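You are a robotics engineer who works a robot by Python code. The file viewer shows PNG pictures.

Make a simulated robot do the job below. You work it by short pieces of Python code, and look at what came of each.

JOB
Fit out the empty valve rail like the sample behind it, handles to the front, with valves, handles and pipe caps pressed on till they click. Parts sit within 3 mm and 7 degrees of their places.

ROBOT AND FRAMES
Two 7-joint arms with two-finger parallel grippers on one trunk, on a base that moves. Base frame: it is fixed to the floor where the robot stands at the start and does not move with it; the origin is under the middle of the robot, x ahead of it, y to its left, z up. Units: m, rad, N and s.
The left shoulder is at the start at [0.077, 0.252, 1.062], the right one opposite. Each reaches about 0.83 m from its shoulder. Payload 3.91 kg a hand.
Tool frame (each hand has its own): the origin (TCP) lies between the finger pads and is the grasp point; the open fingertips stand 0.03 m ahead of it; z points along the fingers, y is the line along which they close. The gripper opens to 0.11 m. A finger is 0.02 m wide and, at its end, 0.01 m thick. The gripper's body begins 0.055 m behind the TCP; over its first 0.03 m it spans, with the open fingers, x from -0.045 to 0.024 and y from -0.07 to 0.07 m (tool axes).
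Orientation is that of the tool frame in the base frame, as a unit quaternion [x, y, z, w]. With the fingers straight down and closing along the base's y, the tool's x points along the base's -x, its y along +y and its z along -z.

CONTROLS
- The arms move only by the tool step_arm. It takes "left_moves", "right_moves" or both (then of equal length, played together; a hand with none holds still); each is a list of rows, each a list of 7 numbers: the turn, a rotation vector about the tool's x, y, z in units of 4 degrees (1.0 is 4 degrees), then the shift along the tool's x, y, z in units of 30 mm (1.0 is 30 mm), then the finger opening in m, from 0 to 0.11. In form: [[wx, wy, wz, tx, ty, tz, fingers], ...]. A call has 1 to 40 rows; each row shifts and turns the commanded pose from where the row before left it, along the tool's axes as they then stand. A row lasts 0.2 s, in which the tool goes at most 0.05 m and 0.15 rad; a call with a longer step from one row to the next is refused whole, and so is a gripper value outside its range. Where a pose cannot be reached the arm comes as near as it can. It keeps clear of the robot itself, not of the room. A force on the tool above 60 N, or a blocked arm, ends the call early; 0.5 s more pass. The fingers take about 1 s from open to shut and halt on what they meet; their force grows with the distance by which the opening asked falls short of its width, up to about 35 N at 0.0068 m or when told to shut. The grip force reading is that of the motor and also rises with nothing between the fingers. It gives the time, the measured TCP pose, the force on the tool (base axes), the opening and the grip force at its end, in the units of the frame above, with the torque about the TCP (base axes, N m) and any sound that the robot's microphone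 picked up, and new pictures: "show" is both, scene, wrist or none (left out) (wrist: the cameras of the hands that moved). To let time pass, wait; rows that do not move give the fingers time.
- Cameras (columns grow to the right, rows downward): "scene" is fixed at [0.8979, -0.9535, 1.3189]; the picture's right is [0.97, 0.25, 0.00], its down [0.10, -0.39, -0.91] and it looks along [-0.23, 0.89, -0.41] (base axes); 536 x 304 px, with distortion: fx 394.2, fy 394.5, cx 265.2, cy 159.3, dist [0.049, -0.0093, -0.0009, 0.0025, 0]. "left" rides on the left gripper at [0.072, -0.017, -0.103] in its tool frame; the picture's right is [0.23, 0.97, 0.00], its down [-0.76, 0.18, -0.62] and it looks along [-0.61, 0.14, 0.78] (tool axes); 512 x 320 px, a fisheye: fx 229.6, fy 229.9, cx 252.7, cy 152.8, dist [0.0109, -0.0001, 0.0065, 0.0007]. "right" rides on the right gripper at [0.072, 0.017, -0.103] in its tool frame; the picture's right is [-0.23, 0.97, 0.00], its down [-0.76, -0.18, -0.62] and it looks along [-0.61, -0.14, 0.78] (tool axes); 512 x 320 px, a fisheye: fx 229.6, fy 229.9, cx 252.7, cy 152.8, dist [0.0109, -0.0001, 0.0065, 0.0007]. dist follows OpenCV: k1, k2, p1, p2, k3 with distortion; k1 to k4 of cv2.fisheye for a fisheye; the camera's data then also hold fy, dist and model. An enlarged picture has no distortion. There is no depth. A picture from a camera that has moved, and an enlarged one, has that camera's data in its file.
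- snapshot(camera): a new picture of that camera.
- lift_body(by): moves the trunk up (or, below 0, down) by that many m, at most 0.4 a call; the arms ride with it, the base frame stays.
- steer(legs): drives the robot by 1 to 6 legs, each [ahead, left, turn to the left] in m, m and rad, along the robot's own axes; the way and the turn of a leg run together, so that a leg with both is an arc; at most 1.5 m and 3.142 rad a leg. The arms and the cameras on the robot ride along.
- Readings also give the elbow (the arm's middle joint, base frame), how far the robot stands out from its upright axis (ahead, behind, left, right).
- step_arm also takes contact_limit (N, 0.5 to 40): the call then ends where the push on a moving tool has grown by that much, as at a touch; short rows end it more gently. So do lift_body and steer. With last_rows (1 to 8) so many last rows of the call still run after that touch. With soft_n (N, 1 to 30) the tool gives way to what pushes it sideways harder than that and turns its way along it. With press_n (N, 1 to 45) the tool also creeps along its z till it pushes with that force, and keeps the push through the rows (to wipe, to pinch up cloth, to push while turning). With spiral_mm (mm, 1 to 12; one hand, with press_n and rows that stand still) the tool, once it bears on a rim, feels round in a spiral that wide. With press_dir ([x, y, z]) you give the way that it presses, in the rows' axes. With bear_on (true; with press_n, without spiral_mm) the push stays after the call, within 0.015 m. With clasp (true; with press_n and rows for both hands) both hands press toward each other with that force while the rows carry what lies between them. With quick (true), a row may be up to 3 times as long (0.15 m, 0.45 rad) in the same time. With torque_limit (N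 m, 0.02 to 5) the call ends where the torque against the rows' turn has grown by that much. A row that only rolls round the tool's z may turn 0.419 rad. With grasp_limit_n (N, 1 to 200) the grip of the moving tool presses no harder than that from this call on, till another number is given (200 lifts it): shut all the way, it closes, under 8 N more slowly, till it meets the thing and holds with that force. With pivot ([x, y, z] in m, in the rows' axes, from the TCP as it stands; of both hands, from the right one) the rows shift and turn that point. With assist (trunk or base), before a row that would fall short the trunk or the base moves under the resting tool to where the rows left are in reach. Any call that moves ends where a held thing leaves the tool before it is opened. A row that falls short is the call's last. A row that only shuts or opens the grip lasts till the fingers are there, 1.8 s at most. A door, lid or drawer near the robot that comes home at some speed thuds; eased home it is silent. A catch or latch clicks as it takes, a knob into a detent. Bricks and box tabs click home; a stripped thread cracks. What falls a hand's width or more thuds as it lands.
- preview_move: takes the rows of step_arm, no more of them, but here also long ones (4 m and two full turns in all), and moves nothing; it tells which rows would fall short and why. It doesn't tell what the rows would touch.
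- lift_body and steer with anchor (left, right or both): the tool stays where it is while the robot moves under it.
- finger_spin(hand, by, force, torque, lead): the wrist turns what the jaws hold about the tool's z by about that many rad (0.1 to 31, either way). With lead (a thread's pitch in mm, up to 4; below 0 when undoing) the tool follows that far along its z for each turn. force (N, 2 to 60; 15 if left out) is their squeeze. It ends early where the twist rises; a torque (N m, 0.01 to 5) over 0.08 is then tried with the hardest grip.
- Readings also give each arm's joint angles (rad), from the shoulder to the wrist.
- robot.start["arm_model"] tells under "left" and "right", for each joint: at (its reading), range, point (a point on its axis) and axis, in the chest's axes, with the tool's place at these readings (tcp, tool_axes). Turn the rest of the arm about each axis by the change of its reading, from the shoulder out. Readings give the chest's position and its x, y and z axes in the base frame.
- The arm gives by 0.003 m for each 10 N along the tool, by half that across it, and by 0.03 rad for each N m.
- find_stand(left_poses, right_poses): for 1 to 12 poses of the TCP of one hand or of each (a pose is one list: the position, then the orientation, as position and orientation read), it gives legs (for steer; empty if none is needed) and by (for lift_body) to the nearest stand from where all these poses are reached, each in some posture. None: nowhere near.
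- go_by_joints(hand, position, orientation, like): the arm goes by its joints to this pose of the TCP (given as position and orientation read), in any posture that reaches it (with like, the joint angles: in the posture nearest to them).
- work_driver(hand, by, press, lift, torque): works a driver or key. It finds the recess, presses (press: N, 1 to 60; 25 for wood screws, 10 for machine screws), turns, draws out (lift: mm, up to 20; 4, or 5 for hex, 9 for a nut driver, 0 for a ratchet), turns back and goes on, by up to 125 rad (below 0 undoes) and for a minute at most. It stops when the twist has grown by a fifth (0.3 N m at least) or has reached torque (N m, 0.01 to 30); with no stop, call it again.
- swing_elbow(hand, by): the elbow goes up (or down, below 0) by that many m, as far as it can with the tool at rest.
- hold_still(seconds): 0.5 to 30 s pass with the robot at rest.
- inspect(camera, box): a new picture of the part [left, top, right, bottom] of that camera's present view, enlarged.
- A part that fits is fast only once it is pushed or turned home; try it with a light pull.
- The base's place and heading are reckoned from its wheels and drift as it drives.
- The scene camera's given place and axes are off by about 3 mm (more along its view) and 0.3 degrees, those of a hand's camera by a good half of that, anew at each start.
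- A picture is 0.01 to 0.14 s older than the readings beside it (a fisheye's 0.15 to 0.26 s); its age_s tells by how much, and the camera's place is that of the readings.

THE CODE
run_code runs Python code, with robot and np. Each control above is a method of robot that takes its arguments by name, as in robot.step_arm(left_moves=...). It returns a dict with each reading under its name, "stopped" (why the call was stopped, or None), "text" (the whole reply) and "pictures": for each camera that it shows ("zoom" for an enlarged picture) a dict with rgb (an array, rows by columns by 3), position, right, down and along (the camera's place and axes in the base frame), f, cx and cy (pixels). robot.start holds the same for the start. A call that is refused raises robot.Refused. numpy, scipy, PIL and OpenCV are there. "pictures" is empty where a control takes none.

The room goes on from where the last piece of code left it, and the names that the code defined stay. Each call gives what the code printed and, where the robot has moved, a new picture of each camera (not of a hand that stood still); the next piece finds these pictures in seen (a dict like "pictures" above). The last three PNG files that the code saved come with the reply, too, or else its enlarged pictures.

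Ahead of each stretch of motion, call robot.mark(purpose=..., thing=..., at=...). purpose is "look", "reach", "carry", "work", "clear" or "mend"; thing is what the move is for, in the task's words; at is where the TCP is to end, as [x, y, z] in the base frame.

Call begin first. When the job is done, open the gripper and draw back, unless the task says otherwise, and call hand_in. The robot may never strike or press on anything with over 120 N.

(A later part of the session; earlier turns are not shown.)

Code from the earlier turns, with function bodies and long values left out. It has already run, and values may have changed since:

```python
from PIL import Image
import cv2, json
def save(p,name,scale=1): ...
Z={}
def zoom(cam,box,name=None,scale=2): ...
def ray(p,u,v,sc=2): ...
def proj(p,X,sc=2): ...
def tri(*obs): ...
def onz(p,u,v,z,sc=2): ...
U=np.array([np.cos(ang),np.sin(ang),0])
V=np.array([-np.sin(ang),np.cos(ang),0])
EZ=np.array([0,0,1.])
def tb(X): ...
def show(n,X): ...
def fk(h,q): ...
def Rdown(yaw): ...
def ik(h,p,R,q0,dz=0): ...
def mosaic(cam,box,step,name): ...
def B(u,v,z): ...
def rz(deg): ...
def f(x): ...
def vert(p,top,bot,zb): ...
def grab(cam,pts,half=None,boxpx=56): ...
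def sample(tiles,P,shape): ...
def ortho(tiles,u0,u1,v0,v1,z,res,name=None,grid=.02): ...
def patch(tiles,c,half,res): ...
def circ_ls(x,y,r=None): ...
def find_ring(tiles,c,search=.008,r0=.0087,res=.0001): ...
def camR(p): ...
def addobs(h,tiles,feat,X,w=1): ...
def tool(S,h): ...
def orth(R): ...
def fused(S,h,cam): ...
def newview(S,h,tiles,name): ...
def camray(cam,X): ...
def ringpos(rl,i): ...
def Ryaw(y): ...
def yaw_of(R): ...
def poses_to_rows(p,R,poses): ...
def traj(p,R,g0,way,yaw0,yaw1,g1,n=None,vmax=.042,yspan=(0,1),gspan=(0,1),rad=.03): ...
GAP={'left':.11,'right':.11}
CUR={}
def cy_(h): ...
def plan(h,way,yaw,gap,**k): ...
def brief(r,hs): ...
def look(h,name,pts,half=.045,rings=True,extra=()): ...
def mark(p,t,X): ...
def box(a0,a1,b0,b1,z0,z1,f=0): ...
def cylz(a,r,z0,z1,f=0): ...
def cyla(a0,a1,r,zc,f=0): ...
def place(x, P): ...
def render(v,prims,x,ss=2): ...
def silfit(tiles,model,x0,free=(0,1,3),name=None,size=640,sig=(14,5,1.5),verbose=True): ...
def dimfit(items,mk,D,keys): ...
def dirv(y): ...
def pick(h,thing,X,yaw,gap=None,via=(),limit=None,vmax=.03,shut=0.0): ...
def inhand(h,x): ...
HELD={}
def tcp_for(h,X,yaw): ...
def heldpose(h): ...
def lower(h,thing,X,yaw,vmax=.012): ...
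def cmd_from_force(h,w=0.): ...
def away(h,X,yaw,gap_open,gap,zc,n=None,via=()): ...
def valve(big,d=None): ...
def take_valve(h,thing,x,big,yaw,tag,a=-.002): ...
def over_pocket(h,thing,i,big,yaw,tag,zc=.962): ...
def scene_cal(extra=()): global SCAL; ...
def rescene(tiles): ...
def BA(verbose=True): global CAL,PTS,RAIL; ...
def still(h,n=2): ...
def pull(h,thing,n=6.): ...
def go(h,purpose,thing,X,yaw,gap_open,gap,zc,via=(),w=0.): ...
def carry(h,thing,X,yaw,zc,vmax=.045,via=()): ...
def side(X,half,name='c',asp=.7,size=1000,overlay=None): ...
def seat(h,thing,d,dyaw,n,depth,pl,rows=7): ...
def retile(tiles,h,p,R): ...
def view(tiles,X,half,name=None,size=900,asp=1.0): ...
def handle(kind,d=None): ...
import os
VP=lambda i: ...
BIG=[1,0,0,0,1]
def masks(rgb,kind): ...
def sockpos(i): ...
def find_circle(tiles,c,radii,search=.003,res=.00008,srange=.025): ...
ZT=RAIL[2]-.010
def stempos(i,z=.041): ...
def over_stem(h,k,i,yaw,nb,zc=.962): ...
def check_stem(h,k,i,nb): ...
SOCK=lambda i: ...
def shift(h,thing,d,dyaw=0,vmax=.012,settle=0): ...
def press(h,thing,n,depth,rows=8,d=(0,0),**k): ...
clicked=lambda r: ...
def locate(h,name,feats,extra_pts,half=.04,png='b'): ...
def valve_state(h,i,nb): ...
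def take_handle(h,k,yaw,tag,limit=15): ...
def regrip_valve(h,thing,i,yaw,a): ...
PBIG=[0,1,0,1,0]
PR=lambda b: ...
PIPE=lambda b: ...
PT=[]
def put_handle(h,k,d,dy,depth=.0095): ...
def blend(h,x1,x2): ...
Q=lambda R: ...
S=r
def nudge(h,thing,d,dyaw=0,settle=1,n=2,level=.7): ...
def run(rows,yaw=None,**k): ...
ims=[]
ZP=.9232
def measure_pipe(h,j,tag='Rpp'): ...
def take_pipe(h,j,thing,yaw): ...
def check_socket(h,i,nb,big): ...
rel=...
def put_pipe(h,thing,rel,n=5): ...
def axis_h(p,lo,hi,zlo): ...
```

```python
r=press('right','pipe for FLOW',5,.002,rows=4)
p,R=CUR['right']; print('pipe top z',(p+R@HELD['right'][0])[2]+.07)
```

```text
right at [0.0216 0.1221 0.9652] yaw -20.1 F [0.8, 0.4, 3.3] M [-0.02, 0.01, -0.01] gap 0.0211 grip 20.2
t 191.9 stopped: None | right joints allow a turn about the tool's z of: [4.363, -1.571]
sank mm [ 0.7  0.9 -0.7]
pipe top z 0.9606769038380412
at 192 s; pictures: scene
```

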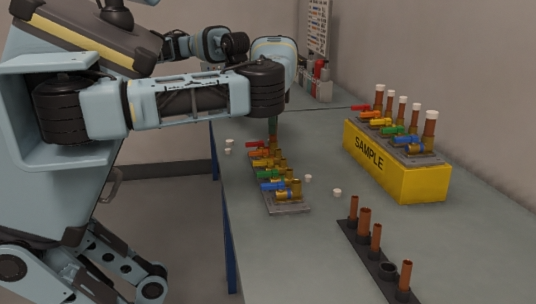

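```python
def next_pipe(j,i,name,prev_big):
    X=np.r_[(PT[j]+[-.0004,-.0016,0])[:2],.972]; g=2*PR(PBIG[j])+.016
    r=go('right','reach','pipe for '+name,X,-20,2*PR(prev_big)+.014,g,1.005)
    assert 'pop' not in r['text']
    take_pipe('right',j,'pipe for '+name,-20)
    assert abs(S['right_finger_gap']-2*PR(PBIG[j])+.001)<.002
    carry('right','pipe for '+name,tcp_for('right',sockpos(i)+EZ*.006,-20),-20,1.012)
    return check_socket('right',i,[k for k in(i,i+1,i+2) if k<5],PBIG[j])
rel=next_pipe(4,1,'HOT',1)
```

```text
right at [ 0.1101 -0.4701  0.9695] yaw -19.9 F [-0.4, 0.1, -0.7] M [-0.03, 0.01, 0.01] gap 0.0312 grip 0.1
t 196.7 stopped: None | right joints allow a turn about the tool's z of: [5.585, -0.349]
Rpp rings [] TCP [ 0.1103 -0.4693  0.9694] yaw -19.80 tilt [-0.56 -0.23]
pipe 4 [ 0.108  -0.4673  0.9232] 0.9934 0.98
right at [ 0.1075 -0.4667  0.9273] yaw -19.8 F [-0.5, 0.2, -0.4] M [-0.04, 0.01, -0.04] gap 0.014 grip 18.9
t 198.7 stopped: None | right joints allow a turn about the tool's z of: [5.585, -0.349]
Rpp rings [] TCP [ 0.1083 -0.4668  0.928 ] yaw -19.78 tilt [ 0.14 -0.04]
pipe 4 [ 0.1083 -0.4669  0.9232] 0.9829 0.87
pipe foot in hand [ 0.175  -0.1193 74.7932]
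right at [0.0228 0.0551 0.99  ] yaw -20.3 F [-0.1, -0.3, 1.1] M [0.02, 0.02, 0.01] gap 0.014 grip 18.9
t 202.8 stopped: None | right joints allow a turn about the tool's z of: [4.363, -1.571]
[-0.09  0.05] s1.001 q0.64 | [-0.02  0.06] s1.002 q0.92 | [-0.01 -0.06] s1.001 q0.92
H corr [ 0.1  -0.1  -0.12] cost 0.2 TCP [0.0224 0.0557 0.9903] yaw -20.36 tilt [0.15 0.35]
foot minus socket top mm [1.3343 0.4065 9.5286] pipe lean [-0.0098 -0.3943]
at 203 s; pictures: scene, right, c.png, b.png, a.png
```

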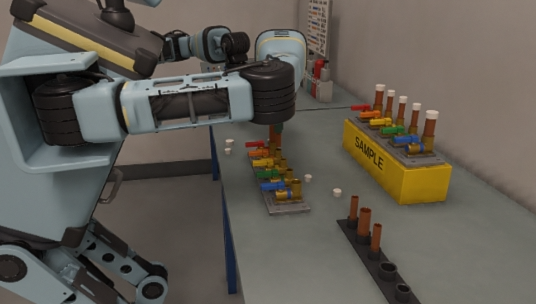

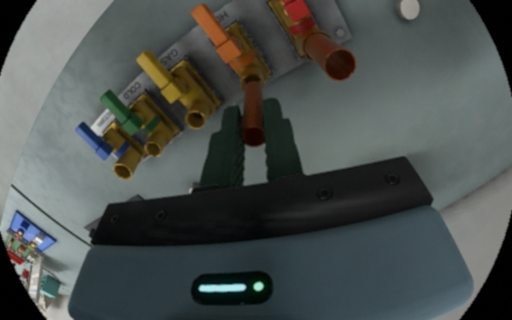

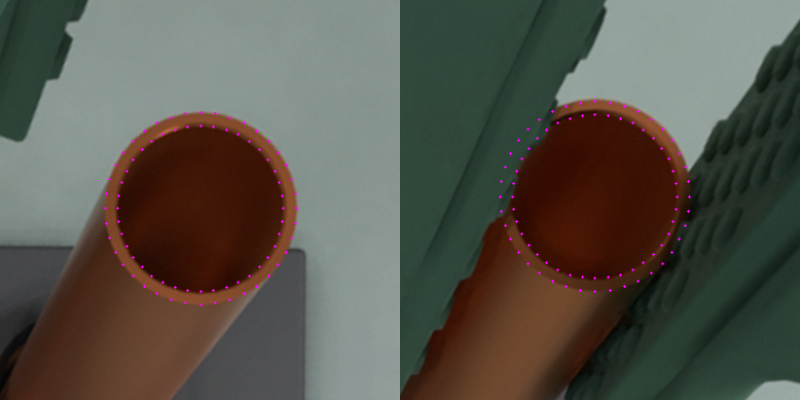

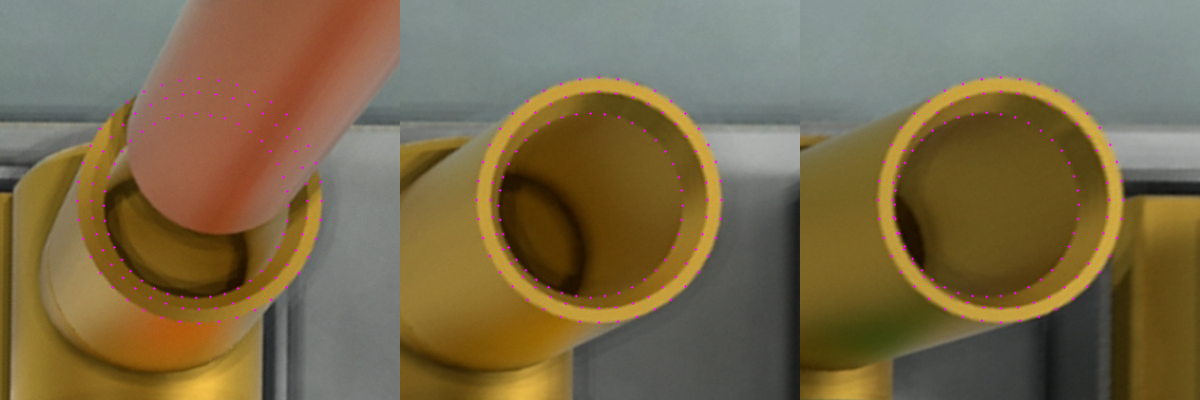

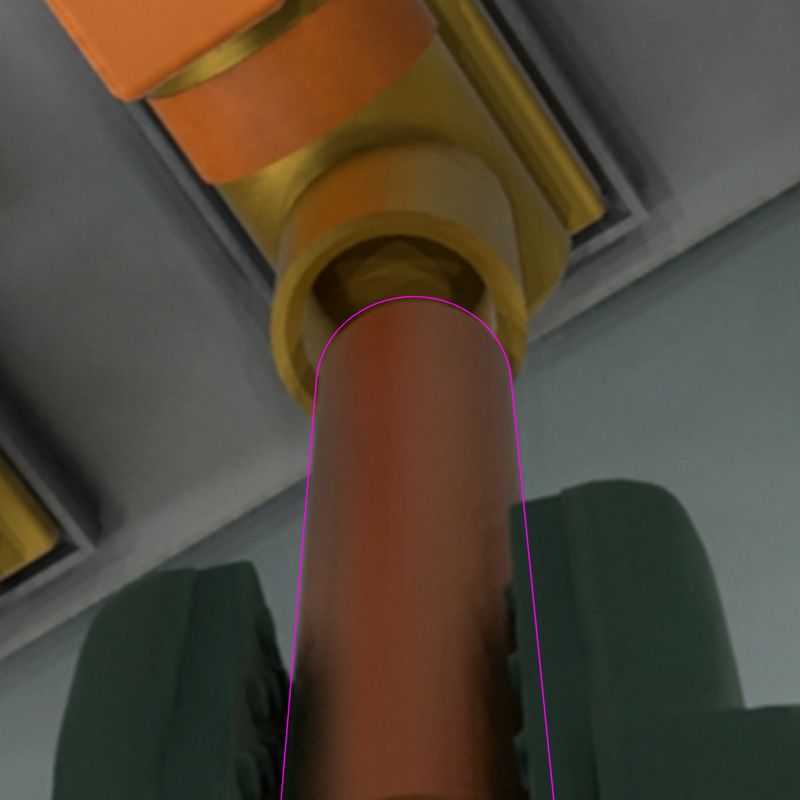

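```python
def put_pipe(h,thing,rel,n=5):
    p,R=CUR[h]; D=-rel[0]*U-rel[1]*V; g=GAP[h]; zs=[-(rel[2]-.002)*.5,-(rel[2]-.002),-rel[2]-.002,-rel[2]-.006,-rel[2]-.010,-rel[2]-.0135]
    mark('carry',thing,p+D-EZ*(rel[2]+.016))
    r=run({h:poses_to_rows(p,R,[(p+D+EZ*z,R,g) for z in zs])},contact_limit=6)
    if r['stopped']: return r
    r=press(h,thing,n,.0025,rows=4)
    p,R=CUR[h]; print('pipe top z',(p+R@HELD[h][0])[2]+.07); return r
r=put_pipe('right','pipe for HOT',rel+[.00025,0,0])
```

```text
right at [0.0218 0.0559 0.9668] yaw -20.3 F [0.4, 0.0, -1.2] M [0.0, -0.04, 0.0] gap 0.014 grip 19.4
t 204.4 stopped: None | right joints allow a turn about the tool's z of: [4.363, -1.571]
right at [0.0204 0.0552 0.9665] yaw -20.3 F [0.4, -1.0, 6.0] M [-0.01, 0.02, 0.0] gap 0.014 grip 20.0
t 205.3 stopped: None | right joints allow a turn about the tool's z of: [4.363, -1.571]
sank mm [-1.3 -0.7 -0.3]
pipe top z 0.9617091253503116
at 205 s; pictures: scene, right
```

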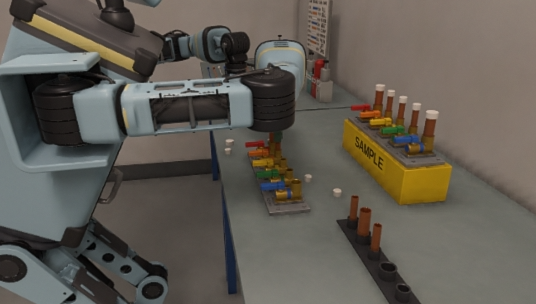

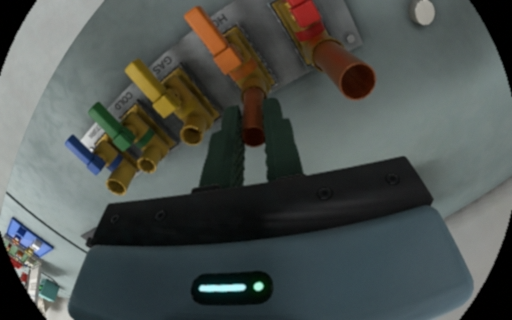

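```python
rel=next_pipe(2,2,'GAS',0)
os.remove('c.png')
```

```text
right at [ 0.1101 -0.3662  0.9715] yaw -20.2 F [0.0, -0.1, 0.4] M [0.02, 0.02, 0.0] gap 0.0301 grip 0.1
t 209.1 stopped: None | right joints allow a turn about the tool's z of: [5.236, -0.524]
Rpp rings [] TCP [ 0.1099 -0.3664  0.9715] yaw -20.26 tilt [-0.34 -0.15]
pipe 2 [ 0.1088 -0.3644  0.9232] 0.9905 0.97
right at [ 0.1086 -0.3633  0.9279] yaw -19.9 F [0.4, 0.0, -0.3] M [0.01, -0.02, -0.01] gap 0.014 grip 19.0
t 210.9 stopped: None | right joints allow a turn about the tool's z of: [5.236, -0.524]
Rpp rings [] TCP [ 0.1084 -0.3642  0.9284] yaw -19.84 tilt [0.19 0.19]
pipe 2 [ 0.1085 -0.3644  0.9232] 0.9863 0.87
pipe foot in hand [ 0.0399 -0.501  75.1855]
right at [ 0.02   -0.0069  0.985 ] yaw -19.8 F [0.9, 0.5, -0.5] M [-0.01, 0.01, 0.0] gap 0.0139 grip 19.1
t 214.0 stopped: None | right joints allow a turn about the tool's z of: [4.363, -1.571]
[ 0.1  -0.06] s0.998 q0.60 | [ 0.13 -0.21] s1.000 q0.91 | [ 0.14 -0.32] s0.998 q0.94
H corr [-0.06  0.05 -0.12] cost 1.0 TCP [ 0.0195 -0.0071  0.9852] yaw -19.82 tilt [-0.08 -0.21]
foot minus socket top mm [-1.3435  1.4975  4.0276] pipe lean [0.2654 0.4012]
at 214 s; pictures: scene, right, b.png, a.png
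```

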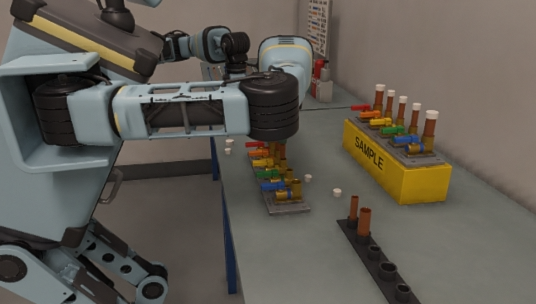

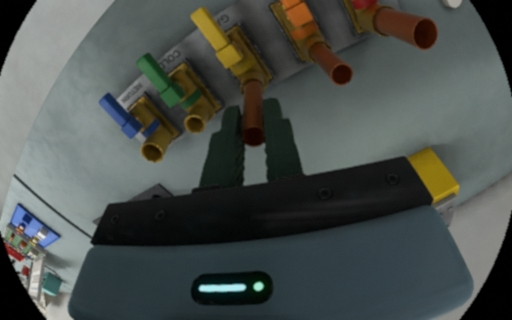

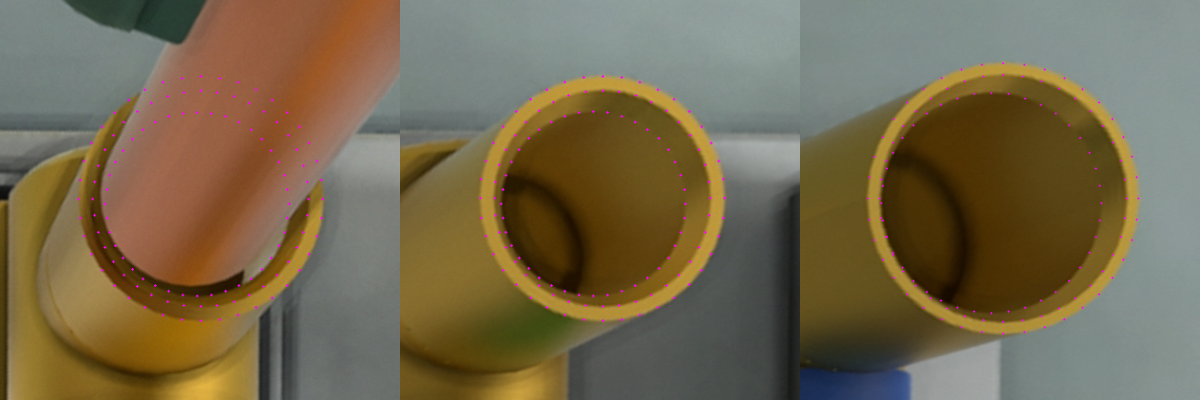

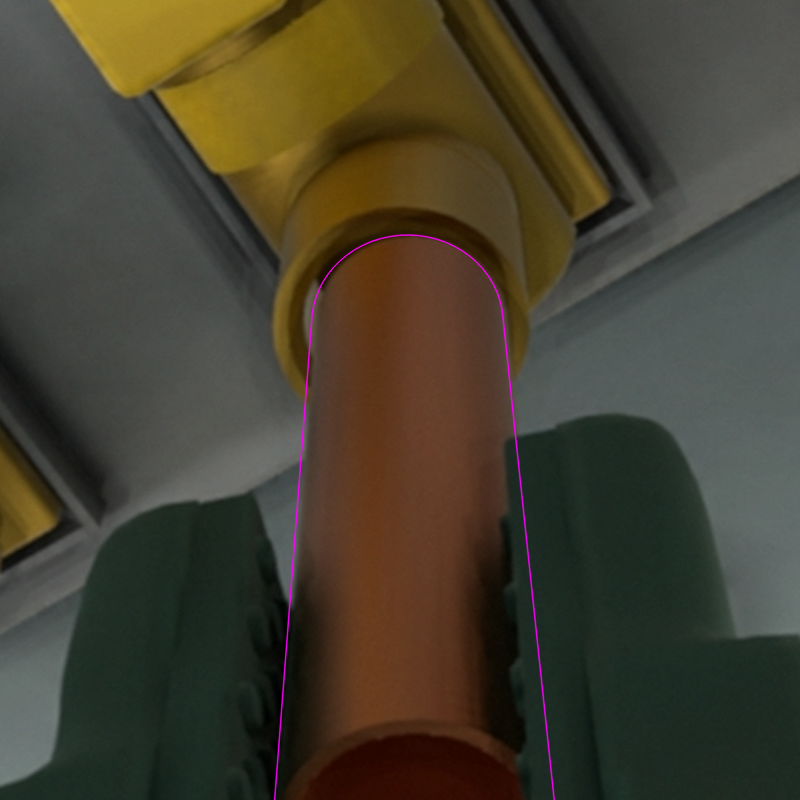

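```python
r=put_pipe('right','pipe for GAS',rel+[.0004,.0002,0])
assert not r['stopped'] and 'pop' not in r['text'] and r['right_position'][2]<.968
rel=next_pipe(0,3,'COLD',0)
os.remove('c.png')
```

```text
right at [ 0.0211 -0.0095  0.9679] yaw -19.8 F [0.1, 0.4, -1.5] M [0.0, -0.02, -0.03] gap 0.0139 grip 19.3
t 215.7 stopped: None | right joints allow a turn about the tool's z of: [4.363, -1.571]
right at [ 0.02   -0.0087  0.965 ] yaw -19.8 F [-0.1, -0.5, 5.8] M [-0.05, 0.01, -0.04] gap 0.0139 grip 19.1
t 216.7 stopped: None | right joints allow a turn about the tool's z of: [4.363, -1.571]
sank mm [-1.1  0.8 -2.9]
pipe top z 0.9598172240221556
right at [ 0.1099 -0.2614  0.9717] yaw -19.8 F [0.1, 0.4, 0.1] M [0.0, 0.03, -0.03] gap 0.0298 grip 0.1
t 219.7 stopped: None | right joints allow a turn about the tool's z of: [5.061, -0.873]
Rpp rings [] TCP [ 0.1096 -0.2609  0.9714] yaw -19.73 tilt [0.1  0.03]
pipe 0 [ 0.1108 -0.2602  0.9232] 0.9952 0.96
right at [ 0.1119 -0.2598  0.9279] yaw -20.2 F [-1.0, -0.5, 0.2] M [-0.01, -0.02, 0.02] gap 0.0138 grip 20.3
t 221.5 stopped: None | right joints allow a turn about the tool's z of: [5.061, -0.873]
Rpp rings [] TCP [ 0.1116 -0.2597  0.9291] yaw -20.28 tilt [0.09 0.1 ]
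pipe 0 [ 0.1113 -0.2599  0.9232] 1.0004 0.88
pipe foot in hand [ 0.2515 -0.4171 75.8606]
right at [ 0.0209 -0.0742  0.9879] yaw -20.2 F [0.0, -1.3, -0.4] M [0.01, -0.03, 0.01] gap 0.0138 grip 20.5
t 223.8 stopped: None | right joints allow a turn about the tool's z of: [4.538, -1.396]
[-0.22 -0.65] s1.000 q0.62 | [-0.2  -0.67] s0.996 q0.97
H corr [0.18 0.65 0.08] cost 1.0 TCP [ 0.0206 -0.0733  0.9881] yaw -20.30 tilt [-0.27 -0.03]
foot minus socket top mm [-0.0733  0.6709  6.2707] pipe lean [0.3633 0.1385]
at 224 s; pictures: scene, right, b.png, a.png
```

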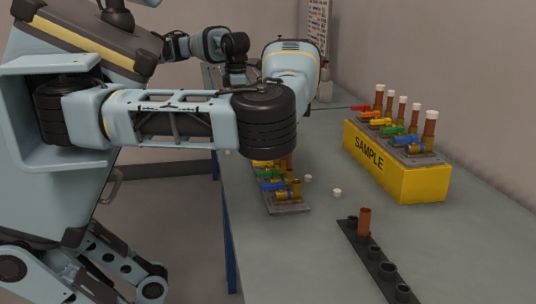

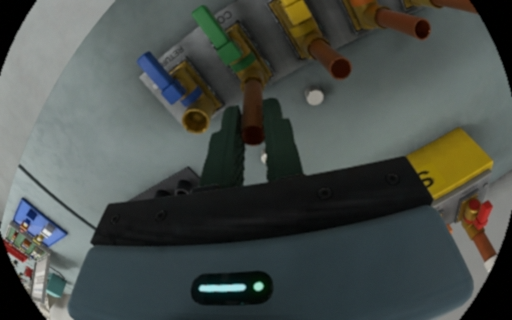

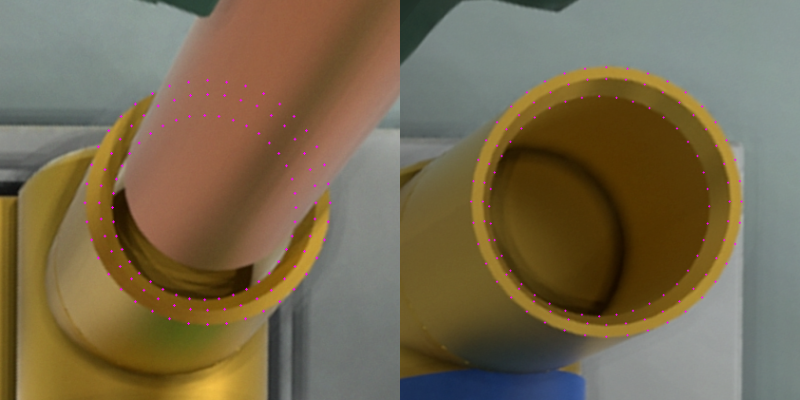

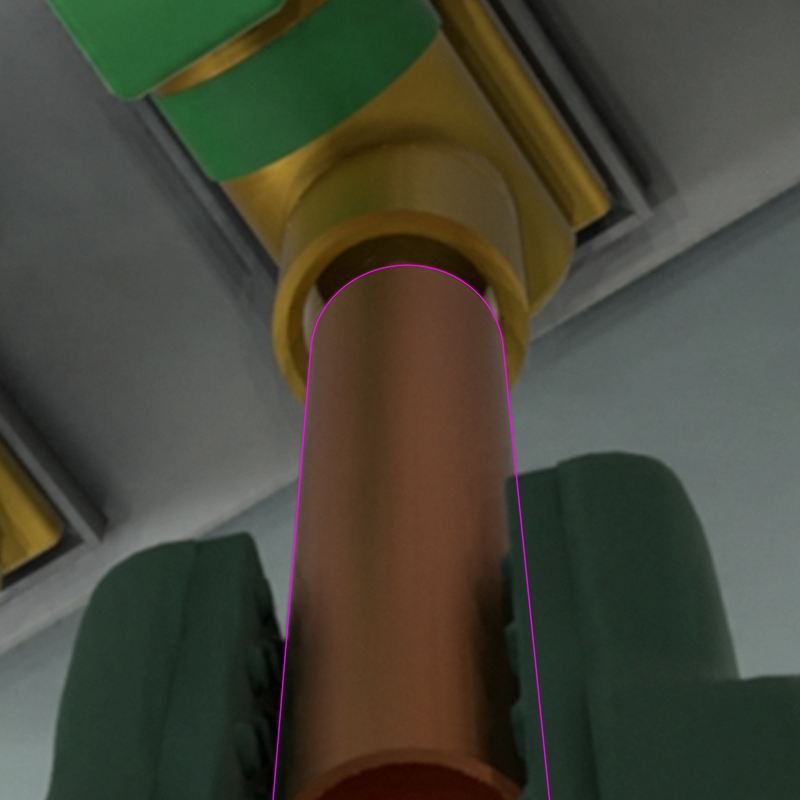

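```python
r=put_pipe('right','pipe for COLD',rel+[0,.0001,0])
assert not r['stopped'] and 'pop' not in r['text'] and r['right_position'][2]<.9685
rel=next_pipe(1,4,'RETURN',0)
os.remove('c.png')
```

```text
right at [ 0.0203 -0.075   0.9678] yaw -20.3 F [-0.4, 2.5, 0.0] M [0.16, 0.0, 0.0] gap 0.0138 grip 20.1
t 225.3 stopped: None | right joints allow a turn about the tool's z of: [4.538, -1.396]
right at [ 0.02   -0.0751  0.9651] yaw -20.3 F [0.0, 2.3, 4.6] M [0.1, 0.02, 0.04] gap 0.0138 grip 20.8
t 226.3 stopped: None | right joints allow a turn about the tool's z of: [4.538, -1.396]
sank mm [-0.3 -0.2 -2.7]
pipe top z 0.9592402108678819
right at [ 0.1118 -0.3136  0.9713] yaw -19.5 F [0.5, 0.3, 0.1] M [-0.02, -0.01, 0.02] gap 0.038 grip 0.0
t 229.4 stopped: None | right joints allow a turn about the tool's z of: [5.236, -0.698]
Rpp rings [] TCP [ 0.1118 -0.3133  0.9725] yaw -19.56 tilt [-0.28 -0.18]
pipe 1 [ 0.1089 -0.3135  0.9232] 0.9936 0.98
right at [ 0.1093 -0.3108  0.9275] yaw -20.1 F [0.2, -0.3, 0.0] M [-0.02, 0.01, -0.03] gap 0.0211 grip 21.0
t 231.2 stopped: None | right joints allow a turn about the tool's z of: [5.236, -0.698]
Rpp rings [] TCP [ 0.109  -0.3106  0.9281] yaw -20.09 tilt [ 0.21 -0.4 ]
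pipe 1 [ 0.1097 -0.3112  0.9232] 1.0012 0.92
pipe foot in hand [-0.4686  0.1636 74.9153]
right at [ 0.0178 -0.1411  0.9885] yaw -20.1 F [-0.1, 0.6, -0.8] M [0.01, -0.03, 0.0] gap 0.0211 grip 20.5
t 233.5 stopped: None | right joints allow a turn about the tool's z of: [4.538, -1.396]
[-0.15 -0.6 ] s1.002 q0.59
H corr [ 0.21  0.53 -0.22] cost 0.5 TCP [ 0.0178 -0.1402  0.9884] yaw -20.15 tilt [0.17 0.2 ]
foot minus socket top mm [-0.7994 -0.6413  7.4793] pipe lean [ 0.0376 -0.602 ]
at 234 s; pictures: scene, right, b.png, a.png
```

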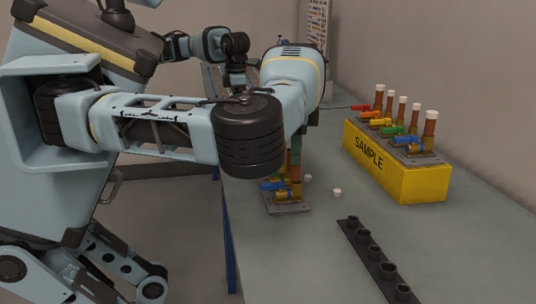

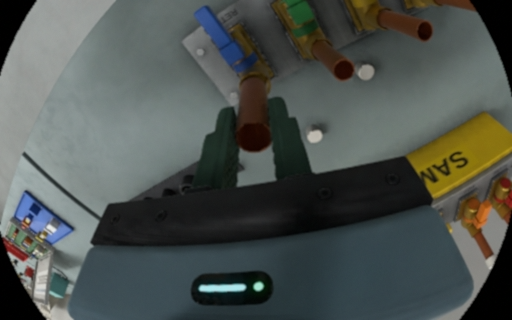

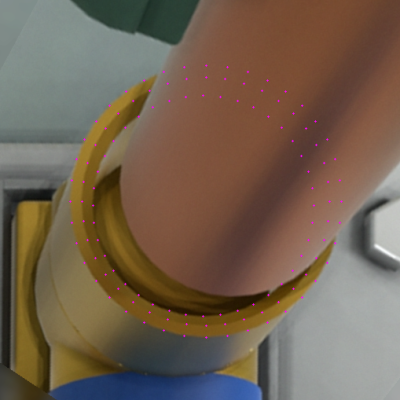

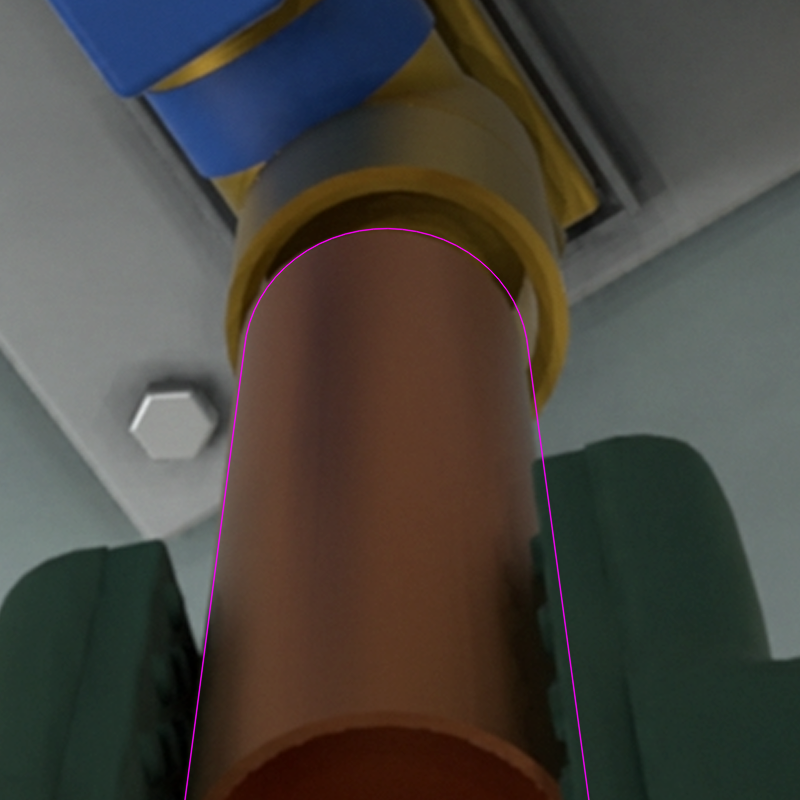

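```python
r=put_pipe('right','pipe for RETURN',rel+[-.0001,-.0003,0])
CR=lambda b:.0133 if b else .0098
ZC=ZT+.0127
CAP=lambda b:[(CR(b),-.001),(CR(b)-.001,0)]
CAPS=dict(a=(B(.0815,-.033,ZC),0),b=(B(.130,-.120,ZC),0),s=(B(-.103,.189,ZC),0),L=(B(-.091,.258,ZC),1),L2=(B(.04,.242,ZC),1))
look('right','Rc',[CAPS[k][0] for k in 'ab'],.022,rings=False); look('left','Lc',[CAPS[k][0] for k in ('s','L','L2')],.025,rings=False)
ims=[]
for k,(c,b) in CAPS.items():
    X,s,q,ov=find_circle('Rc' if k in 'ab' else 'Lc',c,CAP(b),search=.006,srange=.05); print(k,tb(X),round(s,3),round(q,2)); ims.append(cv2.resize(ov,(260,260))); CAPS[k]=(X,b)
Image.fromarray(np.hstack(ims)).save('a.png')
```

```text
right at [ 0.0192 -0.139   0.9672] yaw -20.1 F [-0.2, -0.2, -0.2] M [-0.02, 0.03, 0.0] gap 0.0211 grip 20.5
t 235.1 stopped: None | right joints allow a turn about the tool's z of: [4.538, -1.396]
right at [ 0.0188 -0.139   0.9639] yaw -20.1 F [-0.1, -0.7, 7.4] M [-0.02, 0.03, 0.0] gap 0.0211 grip 19.8
t 236.1 stopped: None | right joints allow a turn about the tool's z of: [4.538, -1.396]
sank mm [-0.3  0.  -3.3]
pipe top z 0.9589885246063128
Rc rings [] TCP [ 0.0185 -0.1393  0.9644] yaw -20.20 tilt [0.25 0.06]
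Lc rings [] TCP [-0.0512  0.3448  0.9586] yaw 180.00 tilt [ 0.16 -0.27]
a [ 0.0825 -0.0322  0.8621] 1.009 0.74
b [ 0.1294 -0.1214  0.8621] 1.002 0.76
s [-0.1035  0.1897  0.8621] 0.999 0.79
L [-0.0907  0.26    0.8621] 1.002 0.62
L2 [0.0424 0.2428 0.8621] 1.003 0.75
at 236 s; pictures: scene, right, a.png
```

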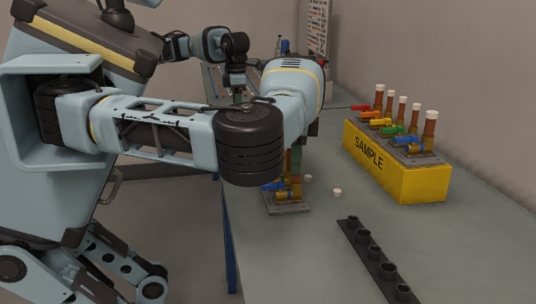

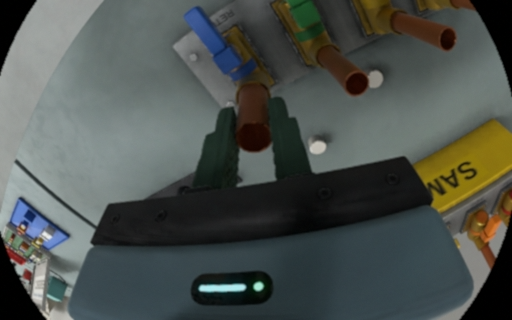

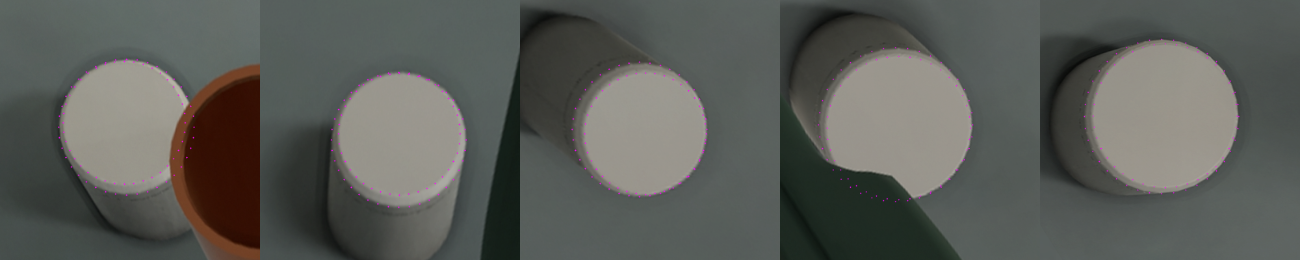

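```python
def measure_cap(h,k,tag='C'):
    c,b=CAPS[k]; look(h,tag,[c],.022,rings=False); X,s,q,ov=find_circle(tag,c,CAP(b),search=.005,srange=.0375); print('cap',k,tb(X),round(s,4),round(q,2)); return X,s,q,ov
def over_cap(h,k,yaw,gap_open,zc=1.005,via=()):
    c,b=CAPS[k]; r=go(h,'reach','pipe cap',np.r_[c[:2],.925],yaw,gap_open,2*CR(b)+.016,zc,via=via)
    X,s,q,ov=measure_cap(h,k); Image.fromarray(ov).save('c.png'); return X,q
X,q=over_cap('right','b',-90,.036)
```

```text
right at [ 0.1301 -0.1218  0.9247] yaw -90.0 F [-0.3, 1.2, 0.2] M [-0.01, -0.01, 0.01] gap 0.0357 grip 0.0
t 239.7 stopped: None | right joints allow a turn about the tool's z of: [3.665, -2.269]
C rings [] TCP [ 0.13   -0.1215  0.9254] yaw -89.99 tilt [-0.22  0.06]
cap b [ 0.1291 -0.122   0.8621] 0.9963 0.66
at 240 s; pictures: scene, right, c.png
```

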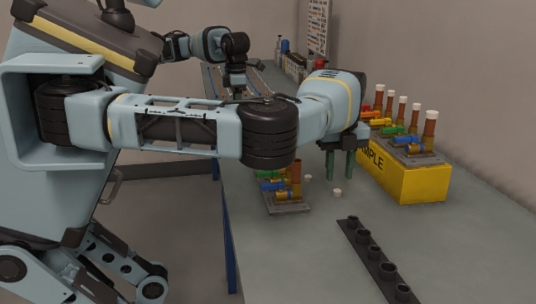

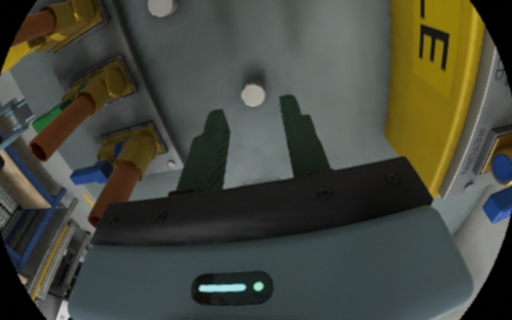

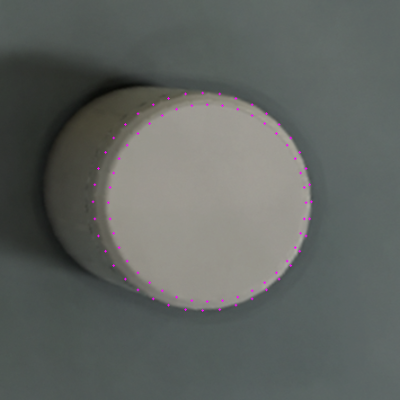

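```python
CAP=lambda b:[(CR(b),-.0011),(CR(b),-.0127),(CR(b)-.0011,0)]
def take_cap(h,k,X,yaw):
    b=CAPS[k][1]; CAPS[k]=(X,b)
    pick(h,'pipe cap',np.r_[X[:2],ZT+.0328],yaw,2*CR(b)+.014,limit=15)
    X,s,q,ov=measure_cap(h,k); Image.fromarray(ov).save('c.png')
    p,R=CUR[h]; HELD[h]=(R.T@(X-EZ*.0127-p),R.T@rz(24.7)); print('cap rim in hand',HELD[h][0]*1000)
def pipetop(i): return sockpos(i)+EZ*.054
def check_pipe(h,i,big,nb=()):
    look(h,'H',[pipetop(i)+EZ*.006],.032,rings=False); p,R=CUR[h]; rim=p+R@HELD[h][0]; ax=R@HELD[h][1]; ims=[]
    X,s,q,ov=find_circle('H',pipetop(i),PIPE(big),search=.0035,srange=.0125); ims.append(ov); print('pipe top off',(tb(X)-tb(pipetop(i)))*1000,round(s,3),round(q,2))
    for j in nb:
        tt=retile(grab(h,[pipetop(j)],.02),h,p,R); Xj,sj,qj,ov=find_circle(tt,pipetop(j),PIPE(BIG[j]),search=.004); ims.append(ov); print('  neighbour',j,(tb(Xj)-tb(pipetop(j)))*1000,round(sj,4),round(qj,2))
    Image.fromarray(np.hstack(ims)).save('b.png')
    v=view('H',pipetop(i)+EZ*.004,.026,None,800); im=np.clip(v['rgb']*(160/np.percentile(v['rgb'],90)),0,255).astype(np.uint8); Z['a']=v
    for P,col in((rim+cylz(0,CR(big)*1000,0,12.7,1.1)@ax.T,(255,0,255)),(X+cylz(0,PR(big)*1000,-20,0),(0,255,255))):
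        hl=cv2.convexHull(proj(v,P,1).astype(np.float32))[:,0]; cv2.polylines(im,[np.round(hl*16).astype(np.int32)],True,col,1,cv2.LINE_AA,4)
    Image.fromarray(im).save('a.png')
    rel=tb(rim)-tb(X); print('cap rim minus pipe top mm',rel*1000,'cap lean',np.degrees([ax[:,2]@U,ax[:,2]@V])); return rel,X
take_cap('right','b',X,-90)
if .017<S['right_finger_gap']<.021:
    T=tcp_for('right',pipetop(3)+EZ*.014,-45)
    carry('right','pipe cap',T,-45,1.015,vmax=.04)
    rel,Xp=check_pipe('right',3,0,[2,4])
```

```text
right at [ 0.1291 -0.1226  0.8817] yaw -90.0 F [-0.3, 0.2, -0.5] M [0.0, 0.01, 0.0] gap 0.0185 grip 13.3
t 241.6 stopped: None | right joints allow a turn about the tool's z of: [3.665, -2.269]
C rings [] TCP [ 0.1284 -0.1227  0.8817] yaw -90.10 tilt [-0.05  0.  ]
cap b [ 0.1281 -0.1218  0.8621] 1.008 0.65
cap rim in hand [ 0.8576 -0.339  32.2903]
right at [ 0.0216 -0.0753  1.0069] yaw -44.6 F [0.2, -0.8, 0.7] M [0.0, 0.02, -0.02] gap 0.0185 grip 12.9
t 243.9 stopped: None | right joints allow a turn about the tool's z of: [4.014, -1.92]
H rings [] TCP [ 0.0209 -0.0753  1.0072] yaw -44.61 tilt [ 0.03 -0.16]
pipe top off [ 0.0532 -0.7813  0.    ] 0.999 0.54
  neighbour 2 [-0.1035 -0.5144  0.    ] 1.0007 0.98
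  neighbour 4 [ 0.3966 -0.2721  0.    ] 0.9832 0.26
cap rim minus pipe top mm [ 0.058   0.0683 14.8906] cap lean [-0.0727  0.1219]
at 244 s; pictures: scene, right, c.png, b.png, a.png
```

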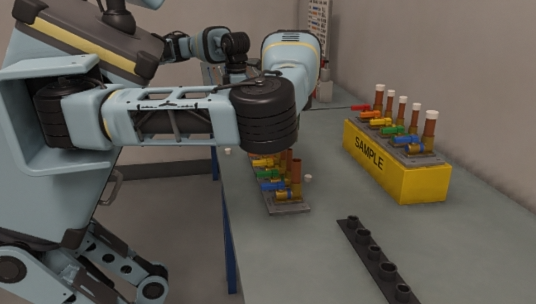

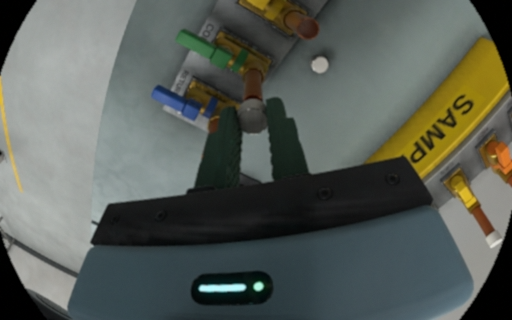

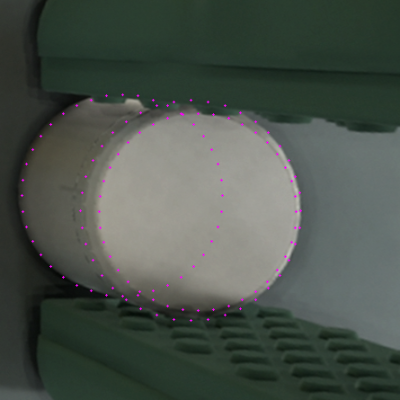

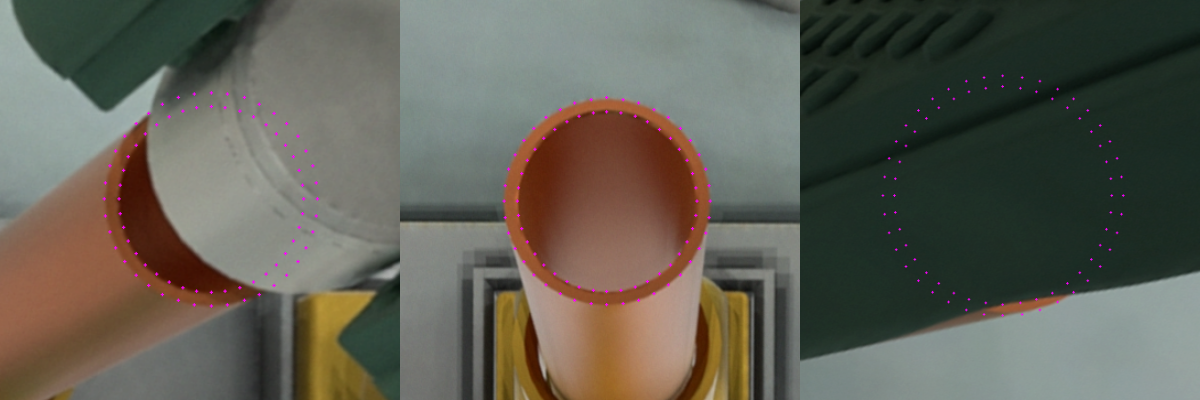

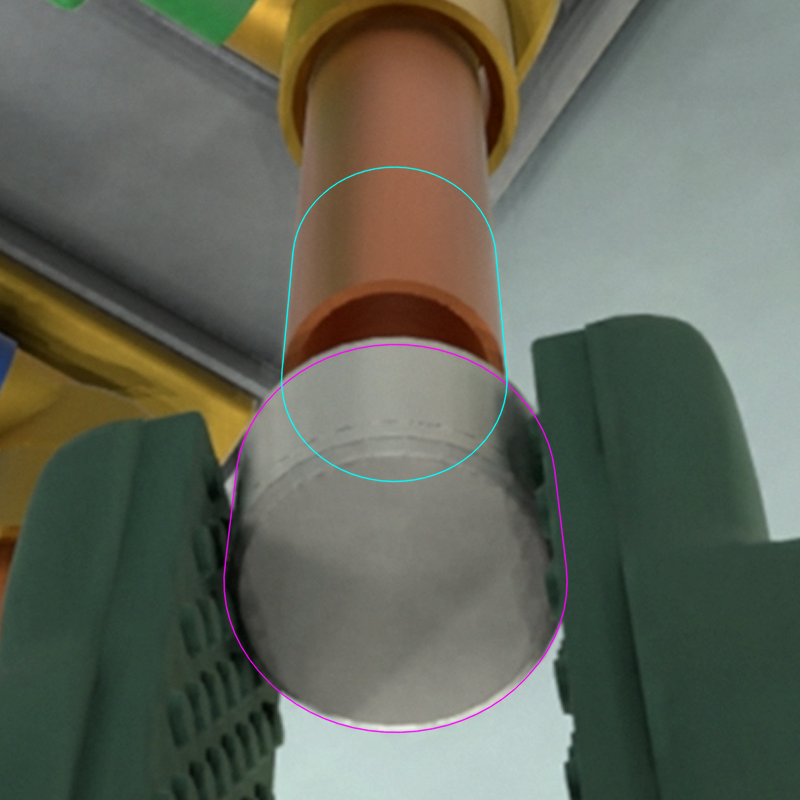

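```python
def put_cap(h,rel,n=7.):
    p,R=CUR[h]; D=-rel[0]*U-rel[1]*V; g=GAP[h]; a=rel[2]-.002; zs=[-a*.3,-a*.7,-a,-a-.003,-a-.006,-a-.009]
    mark('carry','pipe cap',p+D-EZ*(rel[2]+.011))
    r=run({h:poses_to_rows(p,R,[(p+D+EZ*z,R,g) for z in zs])},contact_limit=4)
    if r['stopped']: return r
    r=press(h,'pipe cap',n,.004,rows=6)
    p,R=CUR[h]; print('cap rim z',(p+R@HELD[h][0])[2]); return r
r=put_cap('right',rel+[-.0003,.0003,0])
```

```text
right at [ 0.0214 -0.0755  0.9845] yaw -44.6 F [-0.5, -0.1, 0.0] M [0.01, -0.01, 0.04] gap 0.0185 grip 12.9
t 245.6 stopped: None | right joints allow a turn about the tool's z of: [4.014, -1.92]
right at [ 0.0201 -0.075   0.9803] yaw -44.6 F [0.4, -0.7, 9.4] M [-0.04, 0.0, 0.01] gap 0.0185 grip 13.1
t 247.0 stopped: None | right joints allow a turn about the tool's z of: [4.014, -1.92] / heard: snap
sank mm [-1.3  0.6 -4.2]
cap rim z 0.9480063545772172
at 247 s; pictures: scene, right
```

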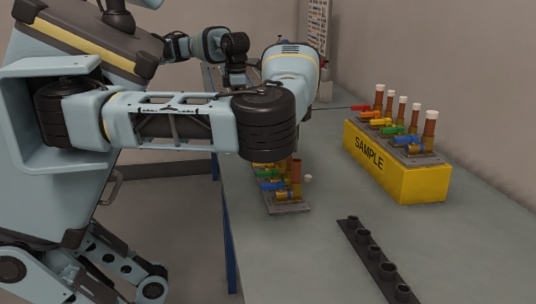

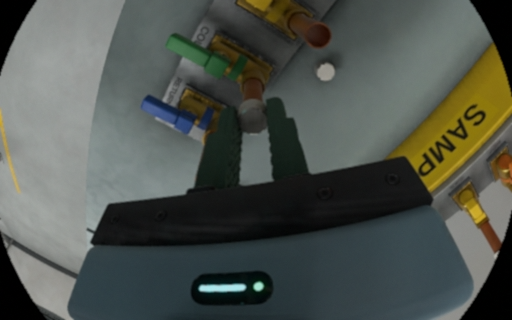

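```python
ZC=ZT+.0137; CAPS={k:(np.r_[c[:2],ZC],b) for k,(c,b) in CAPS.items()}
CAP=lambda b:[(CR(b),-.0011),(CR(b),-.0137),(CR(b)-.0011,0)]
def take_cap(h,k,X,yaw):
    b=CAPS[k][1]; CAPS[k]=(X,b)
    pick(h,'pipe cap',np.r_[X[:2],ZT+.033],yaw,2*CR(b)+.014,limit=15)
    X,s,q,ov=measure_cap(h,k); Image.fromarray(ov).save('c.png')
    p,R=CUR[h]; HELD[h]=(R.T@(X-EZ*.0137-p),R.T@rz(24.7)); print('cap rim in hand',HELD[h][0]*1000)
def go(h,purpose,thing,X,yaw,gap_open,gap,zc,via=(),w=0.):
    F=S[h+'_contact_force'][2]; pre=[]
    if F>2.5: pre=[[0,0,0,0,0,-F/2100/.03,GAP[h]]]
    else: cmd_from_force(h,w)
    mark(purpose,thing,X)
    rows=pre+away(h,X,yaw,gap_open,gap,zc,via=via); rows+=[[0,0,0,0,0,0,gap]]*min(2,40-len(rows))
    return run({h:rows},{h:yaw})
X,q=over_cap('right','a',-180,.036,zc=1.012)
_=side(B(.05,-.03,.95),.09,name='a')
```

```text
right at [ 0.0838 -0.0308  0.9258] yaw 179.9 F [0.8, -0.1, 0.8] M [0.02, 0.02, -0.01] gap 0.0357 grip 0.1
t 252.9 stopped: None | right joints allow a turn about the tool's z of: [1.745, -4.014]
C rings [] TCP [ 0.0836 -0.0317  0.9259] yaw 179.90 tilt [-0.3   0.29]
cap a [ 0.0827 -0.0317  0.8631] 0.9955 0.67
at 253 s; pictures: scene, right, c.png, a.png
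```

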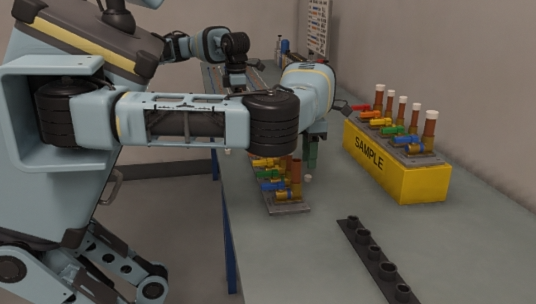

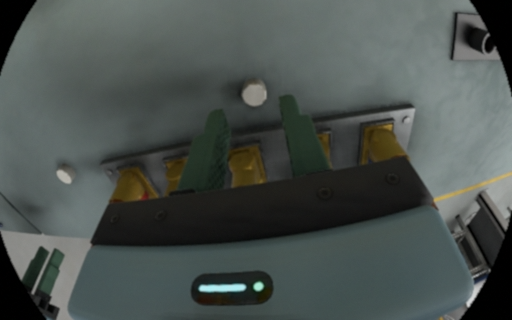

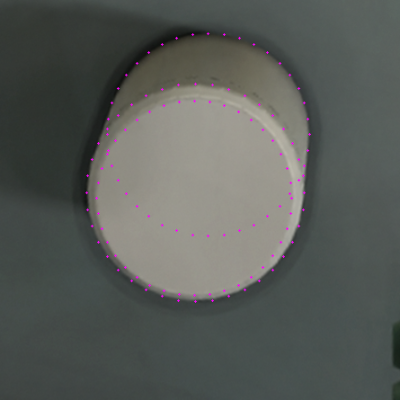

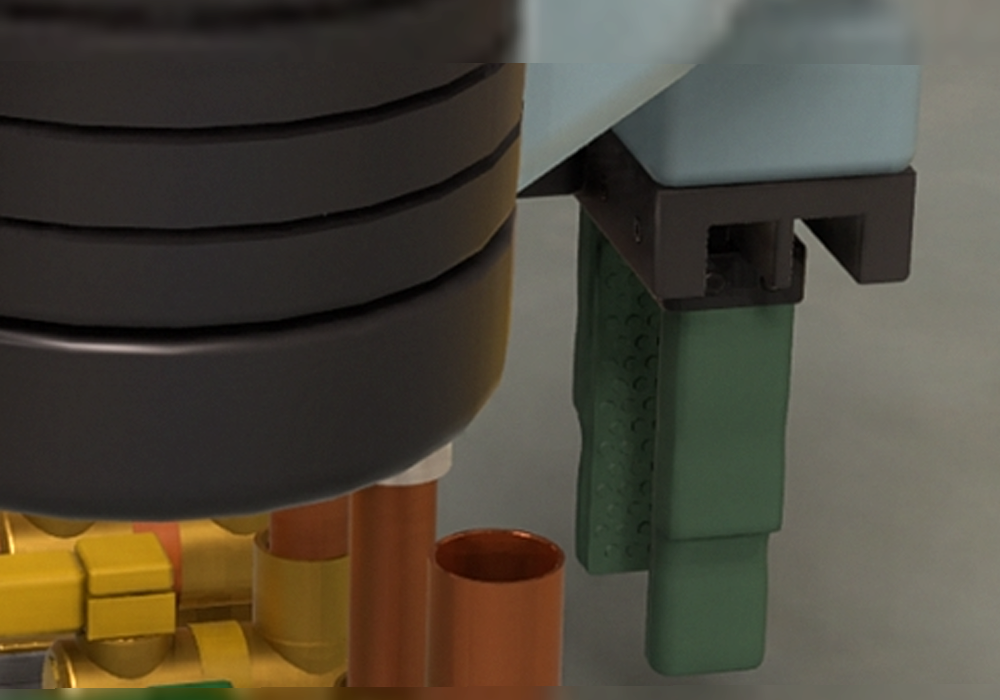

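```python
h='right'; CAPS['a']=(X,0); T=np.r_[X[:2],ZT+.033]; mark('reach','pipe cap',T)
r=run({h:plan(h,[T],-180,.034,vmax=.02,yspan=(0,.7))},{h:-180},contact_limit=4)
assert not r['stopped']
r=run({h:[[0,0,0,0,0,0,0]]},grasp_limit_n=15)
X,s,q,ov=measure_cap(h,'a'); Image.fromarray(ov).save('c.png')
p,R=CUR[h]; HELD[h]=(R.T@(X-EZ*.0137-p),R.T@rz(24.7)); print('cap rim in hand',HELD[h][0]*1000)
if .017<S['right_finger_gap']<.021:
    T=tcp_for('right',pipetop(2)+EZ*.014,-180)
    carry('right','pipe cap',T,-180,1.018,vmax=.04)
    rel,Xp=check_pipe('right',2,0,[1])
```

```text
right at [ 0.0823 -0.033   0.8822] yaw -180.0 F [-0.2, 0.5, 1.1] M [0.01, -0.02, -0.02] gap 0.0344 grip 0.0
t 255.2 stopped: None | right joints allow a turn about the tool's z of: [1.92, -4.014]
right at [ 0.0823 -0.0329  0.8819] yaw -180.0 F [-0.4, -0.7, 0.2] M [0.0, -0.02, -0.04] gap 0.0187 grip 12.4
t 256.6 stopped: None | right joints allow a turn about the tool's z of: [1.92, -4.014]
C rings [] TCP [ 0.0826 -0.0325  0.8823] yaw -179.99 tilt [0.17 0.18]
cap a [ 0.0825 -0.0323  0.8631] 0.9902 0.59
cap rim in hand [-0.1966 -0.1341 32.8521]
right at [ 0.021  -0.0079  1.0076] yaw -180.0 F [0.7, -0.1, 0.4] M [0.01, 0.04, 0.0] gap 0.0188 grip 13.0
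t 258.4 stopped: None | right joints allow a turn about the tool's z of: [1.571, -4.363]
H rings [] TCP [ 0.0207 -0.008   1.0077] yaw 179.97 tilt [-0.26 -0.28]
pipe top off [ 0.2149 -0.4109  0.    ] 0.974 0.63
  neighbour 1 [ 0.142 -0.863  0.   ] 0.9913 0.93
cap rim minus pipe top mm [-0.4172  1.6606 14.8578] cap lean [0.4359 0.4623]
at 258 s; pictures: scene, right, c.png, b.png, a.png
```

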